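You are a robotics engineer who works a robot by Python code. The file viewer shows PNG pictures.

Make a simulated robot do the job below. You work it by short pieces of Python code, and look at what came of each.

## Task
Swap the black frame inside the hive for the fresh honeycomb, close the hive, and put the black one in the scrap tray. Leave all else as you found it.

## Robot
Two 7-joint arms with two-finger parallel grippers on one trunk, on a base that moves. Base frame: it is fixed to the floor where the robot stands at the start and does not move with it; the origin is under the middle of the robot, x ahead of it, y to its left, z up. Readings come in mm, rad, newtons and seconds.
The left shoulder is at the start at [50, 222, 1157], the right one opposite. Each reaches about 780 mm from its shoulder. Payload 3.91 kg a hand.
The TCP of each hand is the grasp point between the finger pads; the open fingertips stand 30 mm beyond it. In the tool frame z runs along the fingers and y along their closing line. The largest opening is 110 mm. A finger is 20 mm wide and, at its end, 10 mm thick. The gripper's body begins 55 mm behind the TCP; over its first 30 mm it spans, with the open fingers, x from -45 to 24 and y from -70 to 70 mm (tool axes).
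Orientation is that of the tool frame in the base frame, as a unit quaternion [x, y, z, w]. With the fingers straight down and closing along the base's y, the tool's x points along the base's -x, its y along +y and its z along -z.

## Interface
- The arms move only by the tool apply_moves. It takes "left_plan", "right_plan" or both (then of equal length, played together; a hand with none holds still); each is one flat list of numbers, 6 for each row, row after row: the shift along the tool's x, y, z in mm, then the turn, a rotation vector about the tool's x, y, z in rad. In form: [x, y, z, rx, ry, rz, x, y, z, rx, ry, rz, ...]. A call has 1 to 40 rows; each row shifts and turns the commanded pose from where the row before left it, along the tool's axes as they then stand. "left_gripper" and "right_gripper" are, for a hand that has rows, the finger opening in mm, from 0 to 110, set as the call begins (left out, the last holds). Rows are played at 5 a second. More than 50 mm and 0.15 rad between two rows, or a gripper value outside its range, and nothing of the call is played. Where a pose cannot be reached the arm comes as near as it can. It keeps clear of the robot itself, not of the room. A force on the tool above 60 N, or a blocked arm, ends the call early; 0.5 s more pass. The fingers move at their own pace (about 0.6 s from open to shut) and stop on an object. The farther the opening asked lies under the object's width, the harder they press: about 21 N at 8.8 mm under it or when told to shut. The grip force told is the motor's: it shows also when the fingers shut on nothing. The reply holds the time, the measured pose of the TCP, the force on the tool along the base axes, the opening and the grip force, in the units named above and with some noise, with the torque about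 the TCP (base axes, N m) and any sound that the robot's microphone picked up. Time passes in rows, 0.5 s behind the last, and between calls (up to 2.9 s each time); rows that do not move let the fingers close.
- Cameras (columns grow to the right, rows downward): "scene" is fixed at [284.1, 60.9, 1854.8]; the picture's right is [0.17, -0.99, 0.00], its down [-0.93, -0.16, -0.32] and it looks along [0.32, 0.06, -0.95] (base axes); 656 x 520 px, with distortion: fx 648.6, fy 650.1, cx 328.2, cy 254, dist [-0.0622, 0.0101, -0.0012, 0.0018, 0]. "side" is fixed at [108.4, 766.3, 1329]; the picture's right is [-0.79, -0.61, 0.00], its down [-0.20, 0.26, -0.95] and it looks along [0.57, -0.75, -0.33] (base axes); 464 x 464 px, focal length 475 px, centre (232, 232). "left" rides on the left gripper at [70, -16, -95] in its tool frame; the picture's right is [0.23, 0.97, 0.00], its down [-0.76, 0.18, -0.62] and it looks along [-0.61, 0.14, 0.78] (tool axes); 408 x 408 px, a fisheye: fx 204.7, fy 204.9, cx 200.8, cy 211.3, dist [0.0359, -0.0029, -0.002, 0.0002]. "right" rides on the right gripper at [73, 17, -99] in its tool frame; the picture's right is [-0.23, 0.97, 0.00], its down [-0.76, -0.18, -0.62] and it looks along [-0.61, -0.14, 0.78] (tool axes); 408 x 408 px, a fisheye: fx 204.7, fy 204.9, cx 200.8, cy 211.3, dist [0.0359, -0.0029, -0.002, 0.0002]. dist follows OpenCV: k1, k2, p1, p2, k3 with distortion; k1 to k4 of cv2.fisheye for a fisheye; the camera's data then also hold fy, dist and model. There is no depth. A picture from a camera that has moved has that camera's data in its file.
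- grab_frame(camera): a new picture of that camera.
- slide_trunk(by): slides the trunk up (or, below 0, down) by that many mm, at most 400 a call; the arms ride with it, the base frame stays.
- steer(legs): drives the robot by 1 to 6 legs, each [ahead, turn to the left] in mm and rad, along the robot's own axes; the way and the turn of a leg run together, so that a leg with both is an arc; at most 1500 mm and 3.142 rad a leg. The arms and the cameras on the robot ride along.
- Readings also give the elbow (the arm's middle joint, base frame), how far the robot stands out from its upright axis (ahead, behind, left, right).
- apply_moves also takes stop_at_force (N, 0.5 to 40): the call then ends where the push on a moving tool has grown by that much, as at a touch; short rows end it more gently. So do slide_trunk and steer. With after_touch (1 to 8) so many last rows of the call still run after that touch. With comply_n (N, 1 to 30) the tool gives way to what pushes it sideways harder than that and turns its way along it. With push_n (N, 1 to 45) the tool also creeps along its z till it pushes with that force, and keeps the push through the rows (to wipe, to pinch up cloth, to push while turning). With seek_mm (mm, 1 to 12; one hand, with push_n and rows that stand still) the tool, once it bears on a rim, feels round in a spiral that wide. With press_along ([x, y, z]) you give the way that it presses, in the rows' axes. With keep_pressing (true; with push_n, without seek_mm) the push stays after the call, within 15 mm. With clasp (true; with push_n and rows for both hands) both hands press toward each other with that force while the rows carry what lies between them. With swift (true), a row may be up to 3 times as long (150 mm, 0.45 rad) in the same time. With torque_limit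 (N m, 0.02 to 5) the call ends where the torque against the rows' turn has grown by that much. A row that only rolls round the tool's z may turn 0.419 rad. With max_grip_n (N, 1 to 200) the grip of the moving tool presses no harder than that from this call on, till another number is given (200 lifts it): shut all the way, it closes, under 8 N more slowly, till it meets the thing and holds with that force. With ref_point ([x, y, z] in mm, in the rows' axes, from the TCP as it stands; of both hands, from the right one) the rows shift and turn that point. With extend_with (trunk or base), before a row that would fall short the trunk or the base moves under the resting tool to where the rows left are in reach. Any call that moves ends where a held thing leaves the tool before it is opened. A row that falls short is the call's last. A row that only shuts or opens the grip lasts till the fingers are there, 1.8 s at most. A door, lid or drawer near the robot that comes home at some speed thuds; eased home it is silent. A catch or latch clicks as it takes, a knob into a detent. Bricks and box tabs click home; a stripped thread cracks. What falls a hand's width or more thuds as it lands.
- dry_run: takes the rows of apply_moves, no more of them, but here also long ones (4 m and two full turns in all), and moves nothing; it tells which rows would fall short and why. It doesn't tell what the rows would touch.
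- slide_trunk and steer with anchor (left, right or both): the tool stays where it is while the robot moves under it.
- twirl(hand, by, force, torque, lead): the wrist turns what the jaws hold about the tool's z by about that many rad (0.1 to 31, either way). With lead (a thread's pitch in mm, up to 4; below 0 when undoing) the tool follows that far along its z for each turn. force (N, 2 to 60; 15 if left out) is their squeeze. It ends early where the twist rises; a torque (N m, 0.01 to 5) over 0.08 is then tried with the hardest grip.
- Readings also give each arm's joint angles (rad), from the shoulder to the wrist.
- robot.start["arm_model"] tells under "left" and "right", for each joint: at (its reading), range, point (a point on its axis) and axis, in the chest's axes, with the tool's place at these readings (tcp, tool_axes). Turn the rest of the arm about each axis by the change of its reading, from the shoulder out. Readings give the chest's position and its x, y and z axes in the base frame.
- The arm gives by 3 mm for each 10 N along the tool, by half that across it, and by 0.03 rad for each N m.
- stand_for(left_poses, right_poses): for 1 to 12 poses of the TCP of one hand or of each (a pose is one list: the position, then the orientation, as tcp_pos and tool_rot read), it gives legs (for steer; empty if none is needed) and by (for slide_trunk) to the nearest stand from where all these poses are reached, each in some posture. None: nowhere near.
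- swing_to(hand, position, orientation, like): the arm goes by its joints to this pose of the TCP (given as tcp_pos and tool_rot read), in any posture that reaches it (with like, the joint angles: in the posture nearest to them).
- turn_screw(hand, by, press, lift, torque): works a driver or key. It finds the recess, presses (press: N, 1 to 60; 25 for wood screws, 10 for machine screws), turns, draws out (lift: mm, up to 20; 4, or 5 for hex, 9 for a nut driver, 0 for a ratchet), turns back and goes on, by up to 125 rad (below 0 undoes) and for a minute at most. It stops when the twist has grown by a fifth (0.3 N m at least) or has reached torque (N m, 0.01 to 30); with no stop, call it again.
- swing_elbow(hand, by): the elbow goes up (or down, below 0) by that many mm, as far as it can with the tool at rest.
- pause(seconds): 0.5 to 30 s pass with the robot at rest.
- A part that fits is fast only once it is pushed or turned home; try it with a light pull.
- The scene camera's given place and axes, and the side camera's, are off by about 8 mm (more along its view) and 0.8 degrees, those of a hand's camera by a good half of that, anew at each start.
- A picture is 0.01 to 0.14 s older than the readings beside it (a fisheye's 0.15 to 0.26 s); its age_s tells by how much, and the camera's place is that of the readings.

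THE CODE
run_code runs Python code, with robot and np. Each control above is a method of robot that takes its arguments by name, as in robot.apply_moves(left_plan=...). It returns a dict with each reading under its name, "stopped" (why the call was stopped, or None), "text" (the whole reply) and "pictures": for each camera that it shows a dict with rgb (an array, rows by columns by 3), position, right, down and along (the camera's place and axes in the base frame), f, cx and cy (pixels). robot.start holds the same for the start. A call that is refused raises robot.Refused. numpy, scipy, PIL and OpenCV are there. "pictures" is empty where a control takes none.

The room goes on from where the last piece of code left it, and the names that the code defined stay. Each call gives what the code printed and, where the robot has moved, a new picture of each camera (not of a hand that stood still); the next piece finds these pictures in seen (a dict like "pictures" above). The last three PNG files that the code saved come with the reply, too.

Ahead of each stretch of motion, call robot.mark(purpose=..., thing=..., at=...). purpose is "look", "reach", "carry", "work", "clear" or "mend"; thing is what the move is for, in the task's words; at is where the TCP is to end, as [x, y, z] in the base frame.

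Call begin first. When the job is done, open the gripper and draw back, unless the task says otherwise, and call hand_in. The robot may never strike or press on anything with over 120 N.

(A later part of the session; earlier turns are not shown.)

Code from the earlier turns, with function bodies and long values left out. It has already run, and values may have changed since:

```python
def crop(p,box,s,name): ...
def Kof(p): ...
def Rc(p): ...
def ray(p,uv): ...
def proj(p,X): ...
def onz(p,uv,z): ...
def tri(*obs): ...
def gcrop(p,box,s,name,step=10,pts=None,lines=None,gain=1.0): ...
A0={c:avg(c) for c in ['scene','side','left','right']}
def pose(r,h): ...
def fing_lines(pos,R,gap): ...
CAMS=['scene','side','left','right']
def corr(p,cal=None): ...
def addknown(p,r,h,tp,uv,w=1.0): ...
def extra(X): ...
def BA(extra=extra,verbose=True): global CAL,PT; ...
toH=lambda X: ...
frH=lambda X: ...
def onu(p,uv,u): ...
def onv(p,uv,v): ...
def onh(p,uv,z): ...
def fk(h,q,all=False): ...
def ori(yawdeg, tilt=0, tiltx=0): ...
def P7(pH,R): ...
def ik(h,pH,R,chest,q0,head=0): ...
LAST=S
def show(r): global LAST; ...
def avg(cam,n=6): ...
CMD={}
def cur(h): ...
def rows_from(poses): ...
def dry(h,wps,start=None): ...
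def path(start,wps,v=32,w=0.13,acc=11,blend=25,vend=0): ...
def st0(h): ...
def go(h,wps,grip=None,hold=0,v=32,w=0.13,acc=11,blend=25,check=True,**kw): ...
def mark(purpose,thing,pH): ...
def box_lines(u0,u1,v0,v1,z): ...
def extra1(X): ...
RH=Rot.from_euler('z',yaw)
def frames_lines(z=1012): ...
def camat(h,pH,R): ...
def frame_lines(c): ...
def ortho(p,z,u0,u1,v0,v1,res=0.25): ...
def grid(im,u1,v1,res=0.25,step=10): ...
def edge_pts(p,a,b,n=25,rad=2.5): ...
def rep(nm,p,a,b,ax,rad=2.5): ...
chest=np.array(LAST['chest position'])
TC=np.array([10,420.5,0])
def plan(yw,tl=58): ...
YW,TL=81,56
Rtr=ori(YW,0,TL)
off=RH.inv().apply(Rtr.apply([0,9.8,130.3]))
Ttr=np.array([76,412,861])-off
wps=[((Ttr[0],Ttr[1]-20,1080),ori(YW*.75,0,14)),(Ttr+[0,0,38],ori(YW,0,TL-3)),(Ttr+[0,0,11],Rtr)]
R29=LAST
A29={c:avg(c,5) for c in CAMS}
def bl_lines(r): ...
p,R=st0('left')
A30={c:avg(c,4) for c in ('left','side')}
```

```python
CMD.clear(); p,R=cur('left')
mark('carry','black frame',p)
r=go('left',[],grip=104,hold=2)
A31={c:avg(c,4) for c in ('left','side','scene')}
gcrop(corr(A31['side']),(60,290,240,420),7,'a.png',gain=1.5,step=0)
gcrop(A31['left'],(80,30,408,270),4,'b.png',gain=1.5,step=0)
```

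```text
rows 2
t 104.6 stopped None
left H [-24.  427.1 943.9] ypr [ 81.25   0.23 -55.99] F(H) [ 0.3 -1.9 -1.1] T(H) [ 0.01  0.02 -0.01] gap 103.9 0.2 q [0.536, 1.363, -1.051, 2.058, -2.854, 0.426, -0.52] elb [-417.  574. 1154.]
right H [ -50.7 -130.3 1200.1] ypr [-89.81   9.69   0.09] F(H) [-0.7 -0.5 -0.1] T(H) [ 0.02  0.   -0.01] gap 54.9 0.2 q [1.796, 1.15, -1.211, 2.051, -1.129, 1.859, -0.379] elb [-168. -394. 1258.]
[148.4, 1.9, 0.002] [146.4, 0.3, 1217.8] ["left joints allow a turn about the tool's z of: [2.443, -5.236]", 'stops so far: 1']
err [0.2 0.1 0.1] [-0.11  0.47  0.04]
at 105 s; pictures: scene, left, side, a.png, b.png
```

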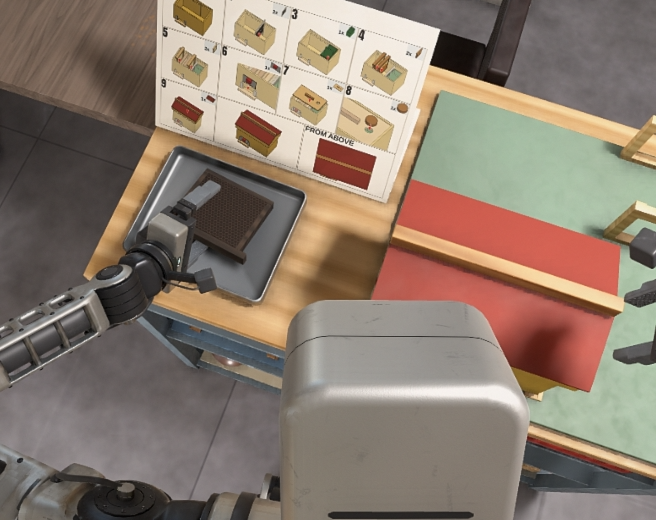

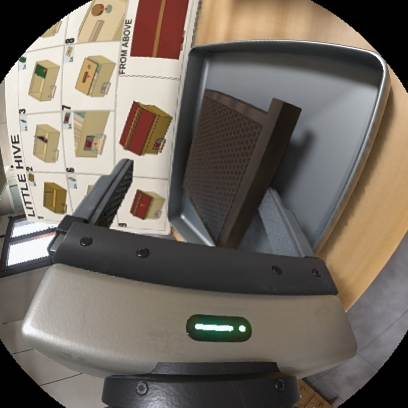

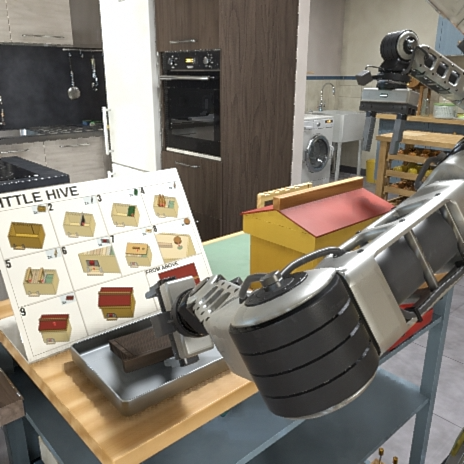

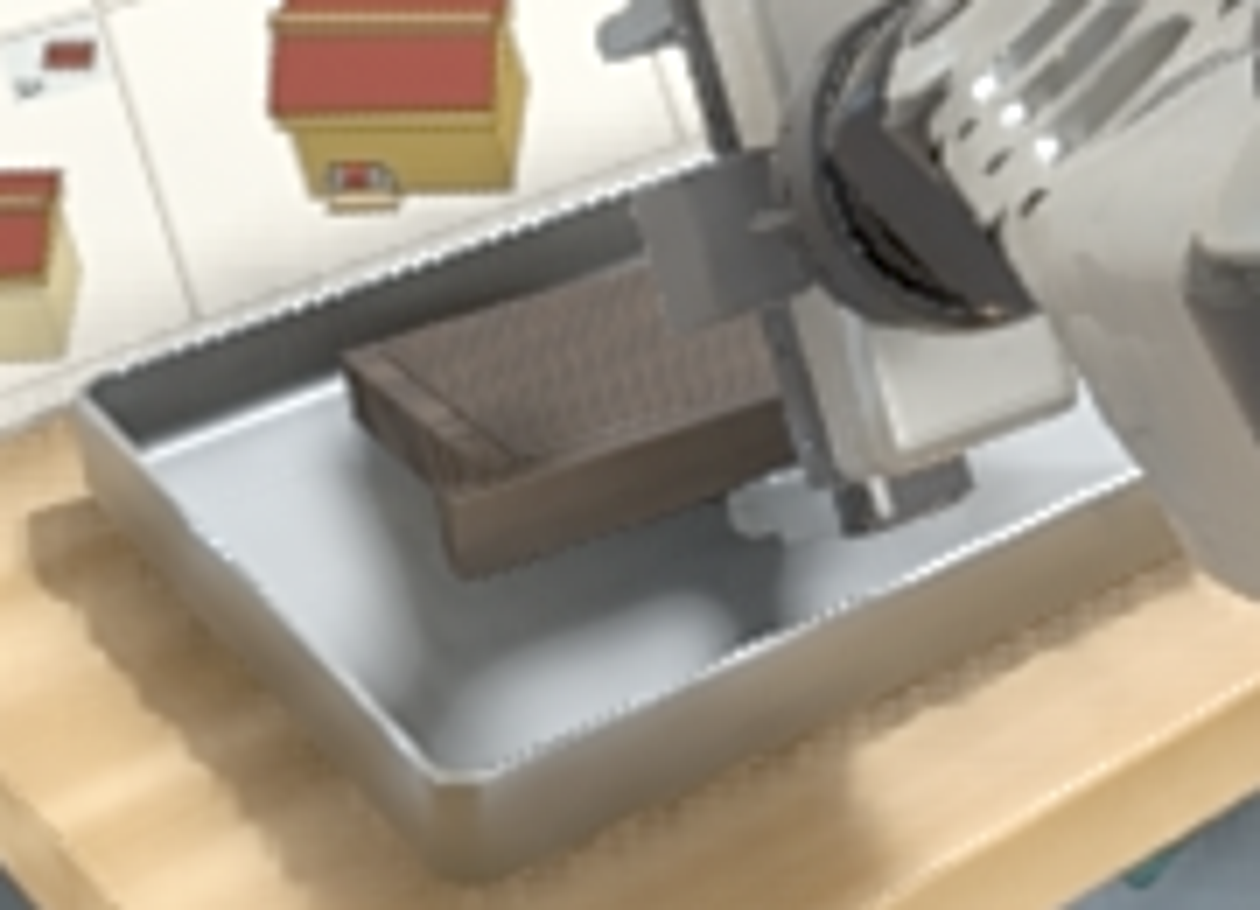

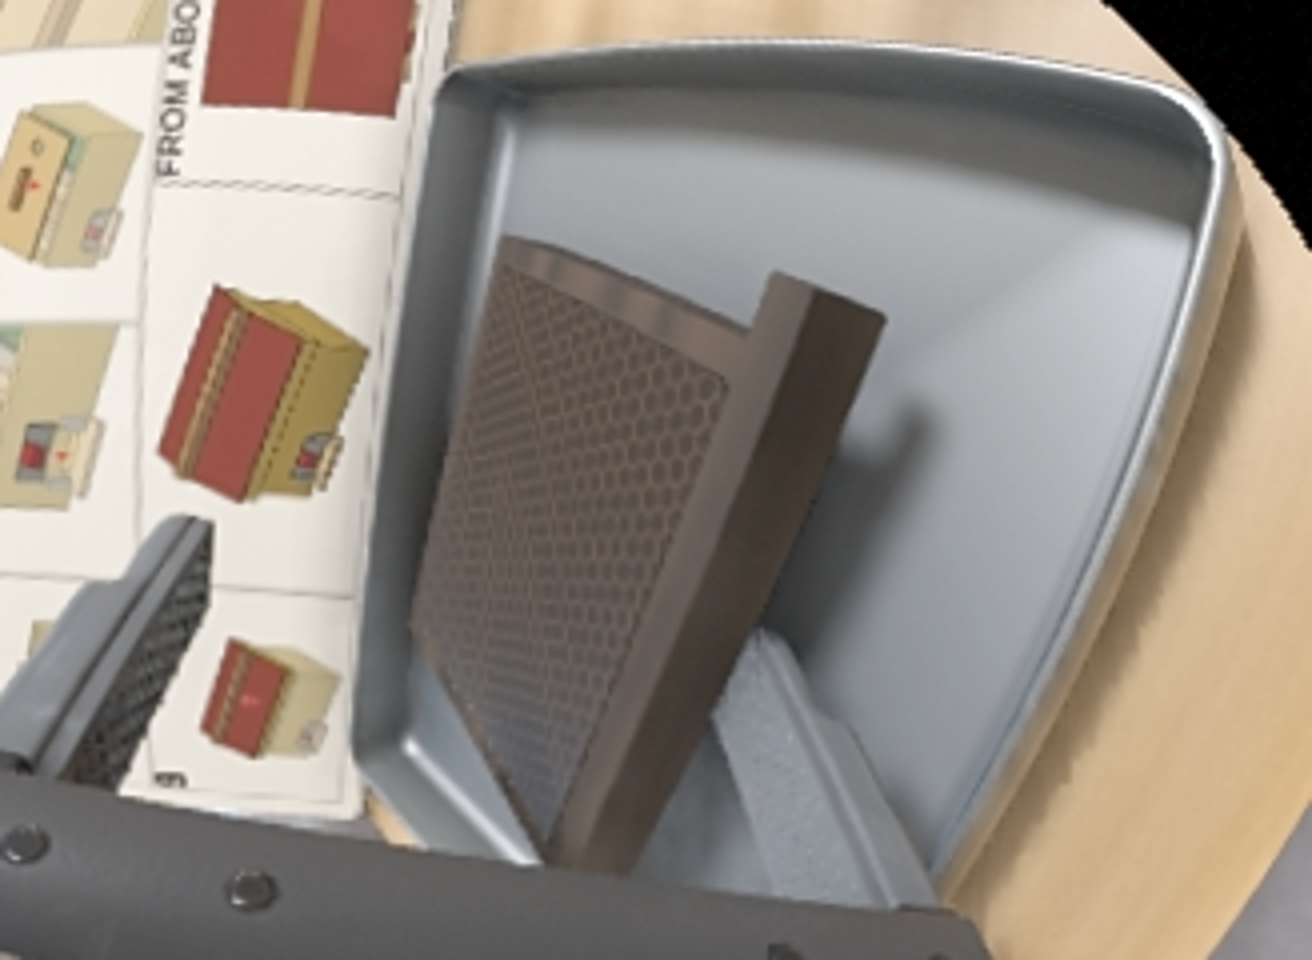

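```python
CMD.clear(); p,R=cur('left'); tipT=np.array([0,62,30.]); tip=p+RH.inv().apply(R.apply(tipT)); print(tip.round(1))
a=np.radians(YW-90); d=np.array([np.cos(a),np.sin(a),0])
def at_tip(t,tl):
    R=ori(YW,0,tl); return (t-RH.inv().apply(R.apply(tipT)),R)
z=869.0
wps=[at_tip(np.r_[(tip-1*d)[:2],z+1],49),at_tip(np.r_[(tip-4*d)[:2],z],42),at_tip(np.r_[(tip-11*d)[:2],z],35),at_tip(np.r_[(tip-23*d)[:2],z+1],28)]
mark('clear','black frame',wps[-1][0])
r=go('left',wps,v=9,w=0.06,acc=4,blend=5)
A32={c:avg(c,4) for c in ('left','side','scene')}
gcrop(corr(A32['side']),(60,270,260,420),6,'a.png',gain=1.5,step=0)
gcrop(A32['left'],(80,30,408,270),4,'b.png',gain=1.5,step=0)
```

```text
[-33.7 428.3 875.7]
rows 11
t 107.1 stopped None
left H [-17.6 426.6 925. ] ypr [ 80.88  -0.22 -28.33] F(H) [ 0.2  0.4 -0.2] T(H) [-0.01 -0.   -0.04] gap 103.8 0.1 q [0.892, 1.187, -1.185, 1.909, -2.096, 0.963, -1.121] elb [-360.  566. 1144.]
right H [ -50.7 -130.4 1200. ] ypr [-89.81   9.69   0.09] F(H) [ 0.2 -0.3  0.6] T(H) [-0.04 -0.02 -0.02] gap 54.9 0.1 q [1.796, 1.15, -1.211, 2.051, -1.129, 1.859, -0.379] elb [-167. -397. 1257.]
[148.4, 1.9, 0.002] [146.4, 0.3, 1217.8] ["left joints allow a turn about the tool's z of: [1.92, -5.061]", 'stops so far: 1']
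err [-1.3  1.  -0.6] [ 0.17 -0.37 -0.12]
at 107 s; pictures: scene, left, side, a.png, b.png
```

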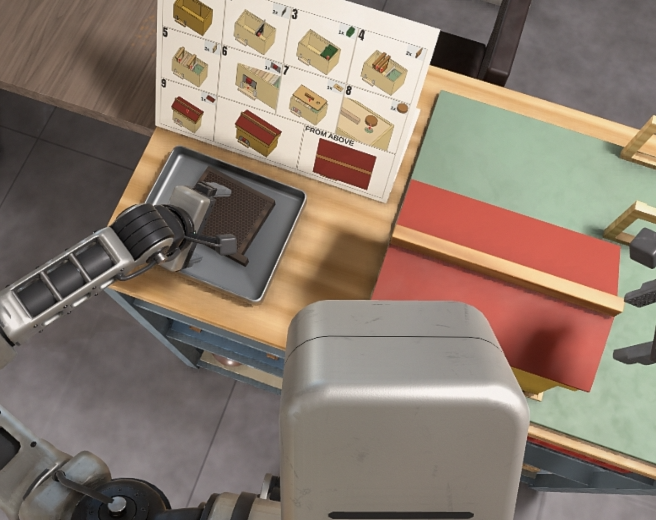

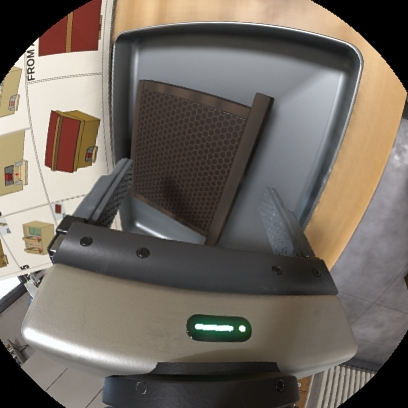

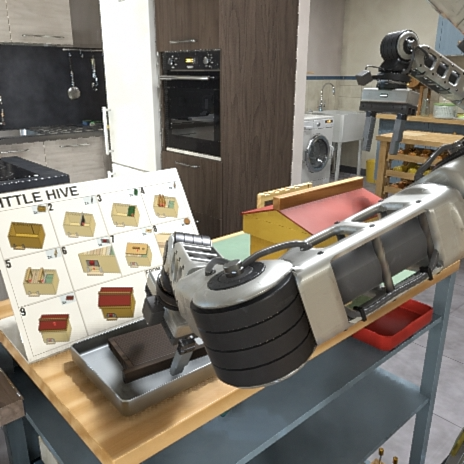

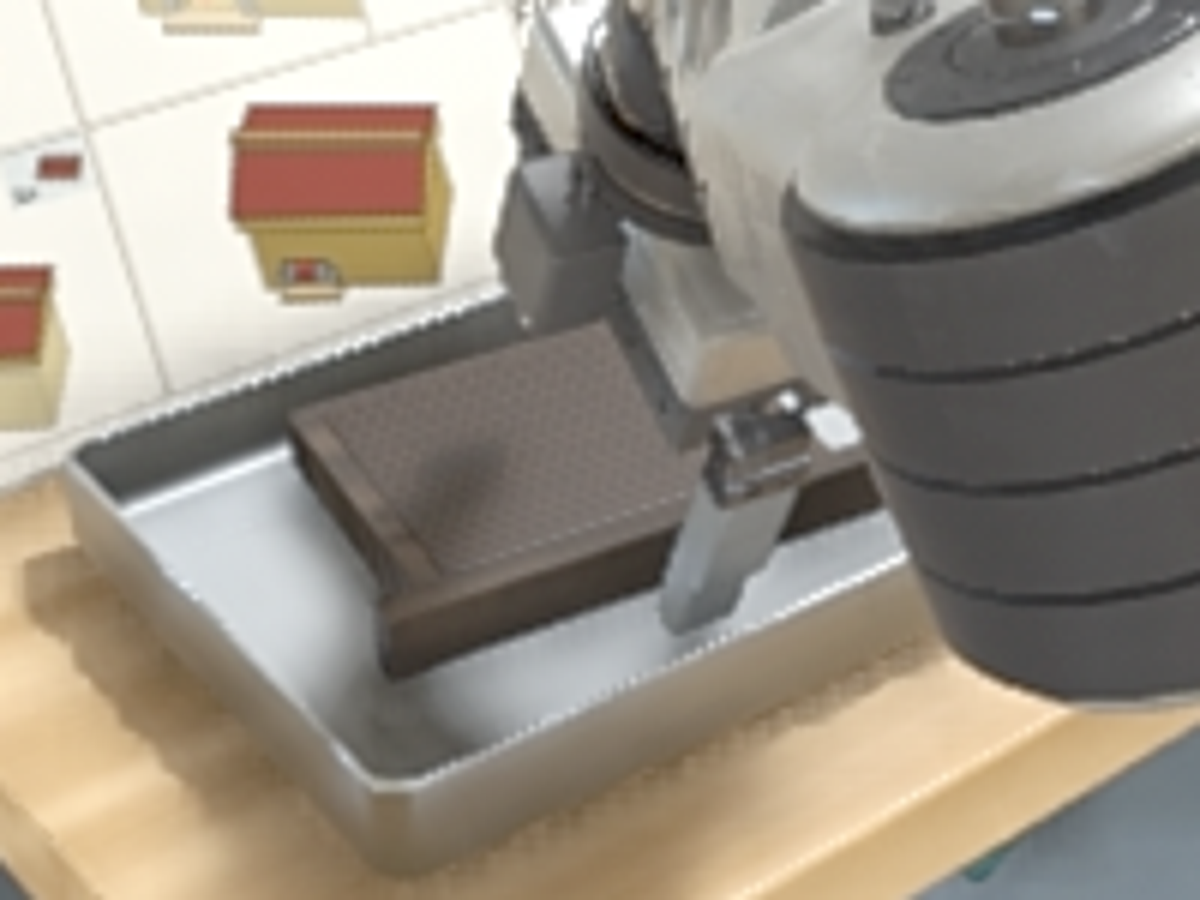

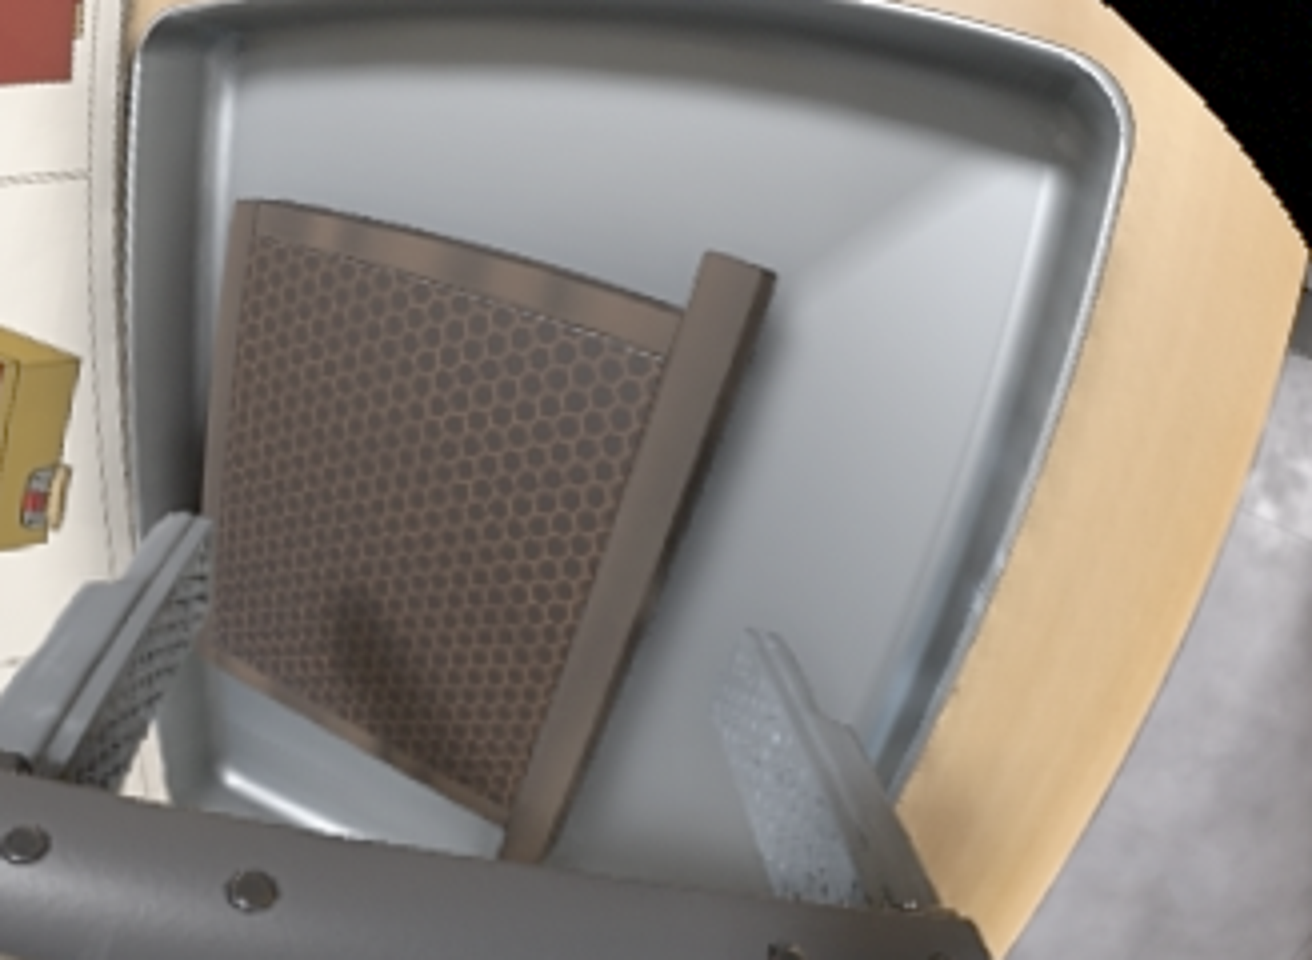

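```python
p,R=st0('left')
mark('clear','black frame',(-60,400,1130))
r=go('left',[(p+[-8,0,70],ori(YW,0,22)),((-60,400,1130),ori(YW-10,0,5))],v=28,acc=7,blend=30)
AF={c:avg(c,5) for c in CAMS}
for c,n in (('scene','a.png'),('side','b.png')):
    bl=np.dstack([AF[c]['rgb'][...,1],A0[c]['rgb'][...,1],A0[c]['rgb'][...,1]])
    gcrop(bl,(70,0,656,440) if c=='scene' else (0,150,464,440),2.3 if c=='scene' else 3,n,step=0)
```

```text
rows 12
t 109.9 stopped None
left H [ -61.5  399.1 1128.3] ypr [71.01 -0.05 -5.09] F(H) [-0.6 -0.3 -1.4] T(H) [-0.05  0.02  0.03] gap 103.8 0.0 q [1.494, 1.051, -1.122, 1.885, -1.518, 1.861, -1.239] elb [-298.  557. 1211.]
right H [ -50.8 -130.3 1200.2] ypr [-89.81   9.76   0.  ] F(H) [-0.4 -0.3  0.3] T(H) [-0.01  0.01  0.05] gap 54.9 0.1 q [1.801, 1.148, -1.208, 2.047, -1.126, 1.864, -0.377] elb [-166. -389. 1254.]
[148.4, 1.9, 0.002] [147.5, 0.6, 1215.2] ["left joints allow a turn about the tool's z of: [1.745, -4.189]", 'stops so far: 1']
err [-1.5 -0.9 -1.7] [ 0.01 -0.1   0.01]
at 110 s; pictures: scene, left, side, a.png, b.png
```

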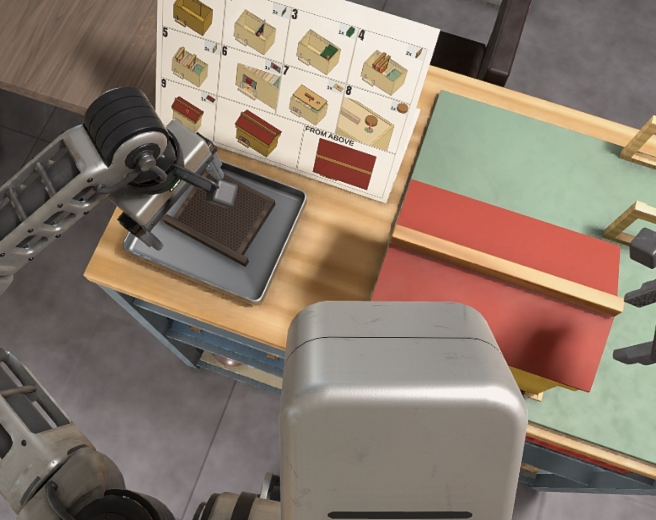

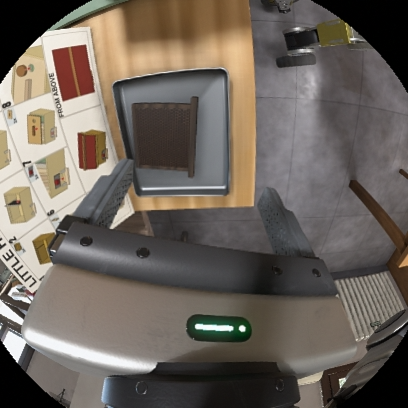

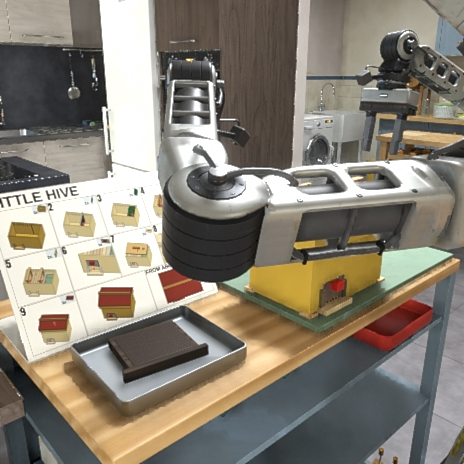

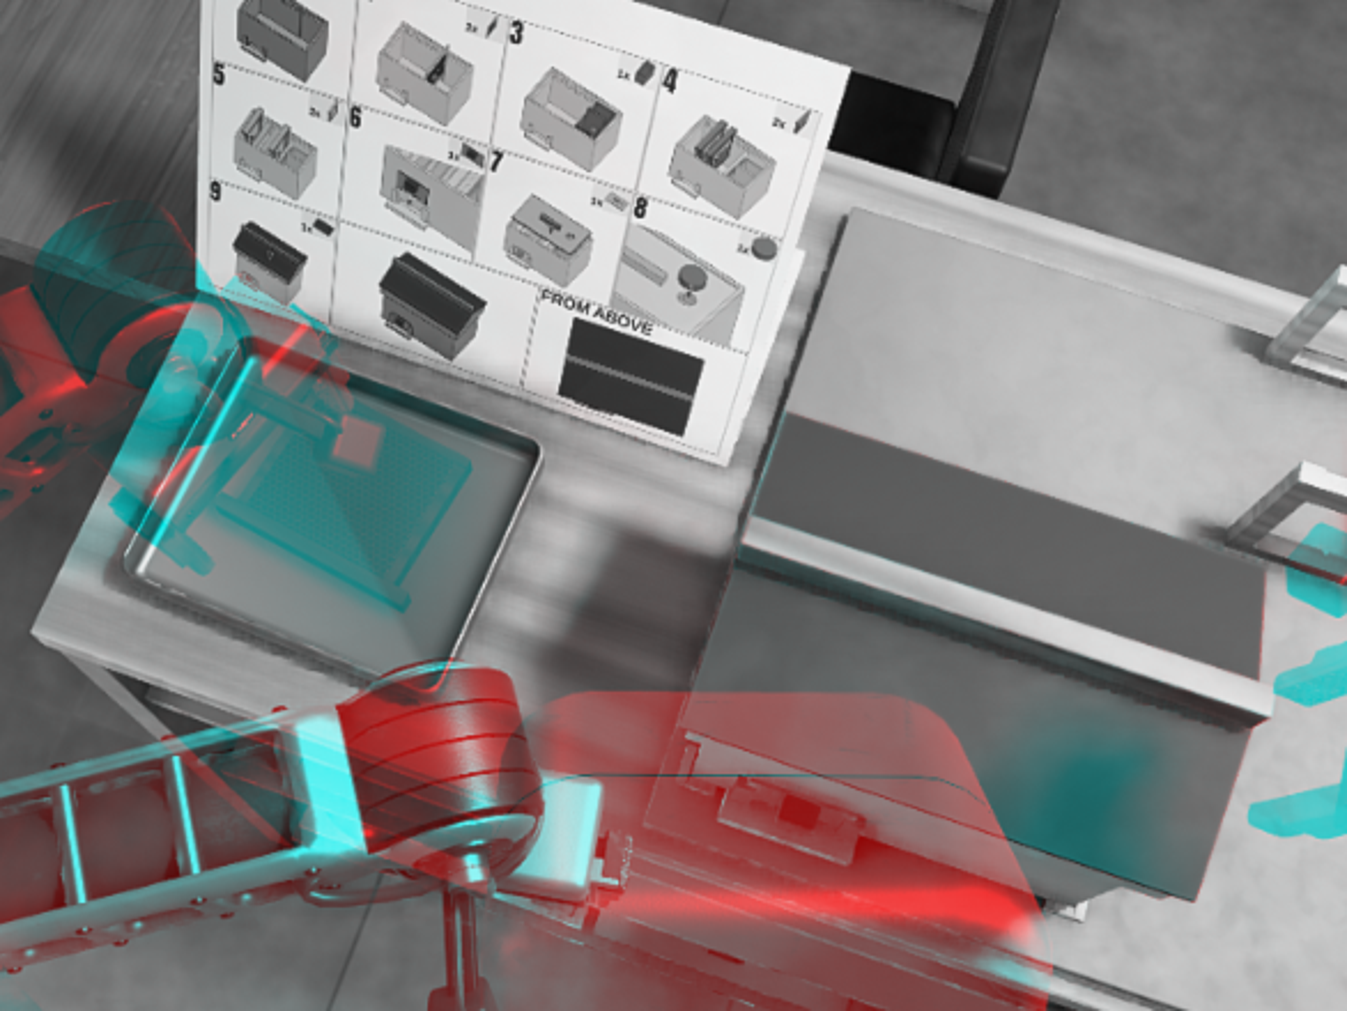

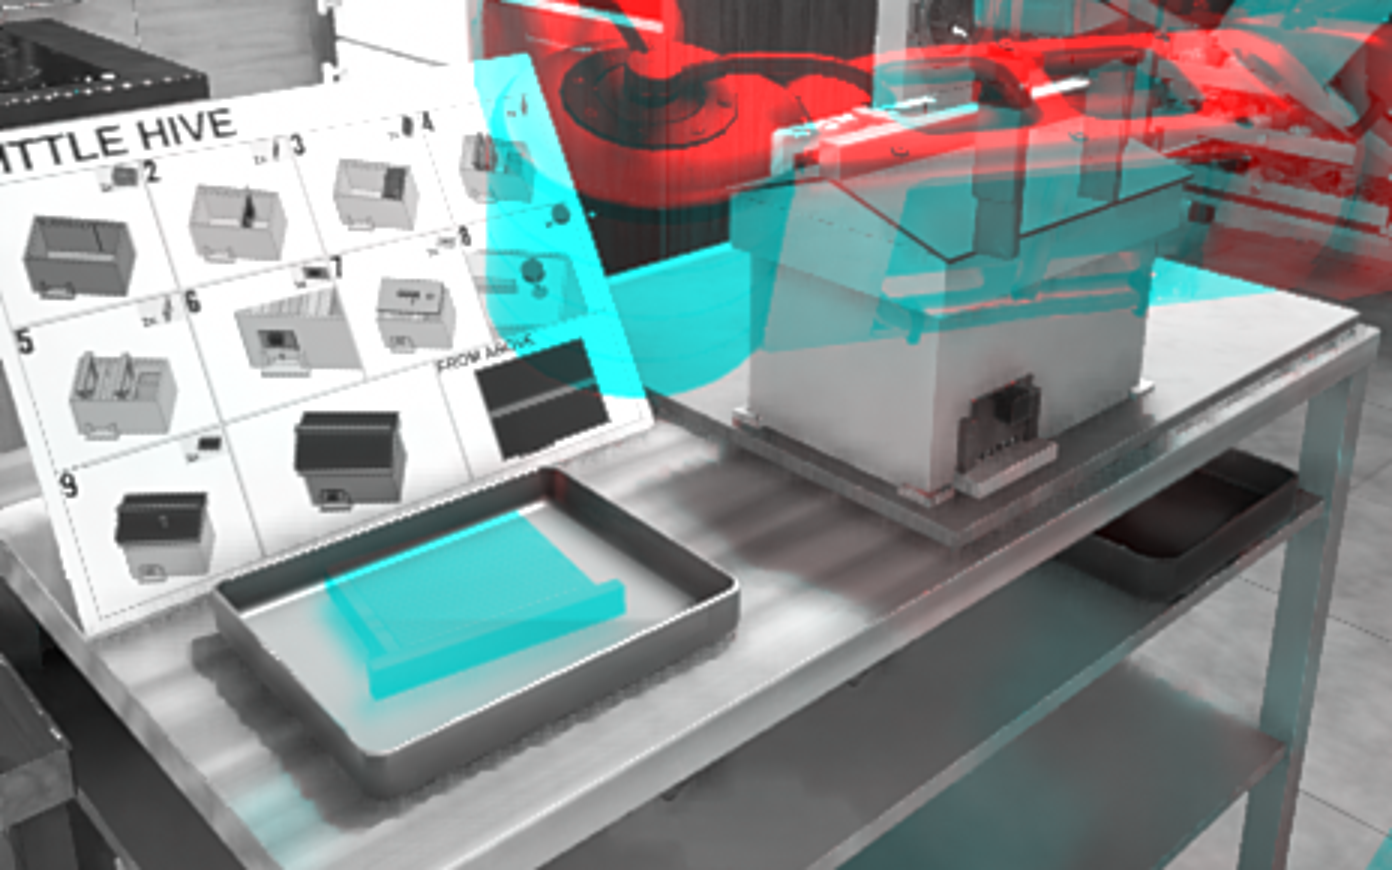

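Request:
hand_in()

```text
Handed in.
```

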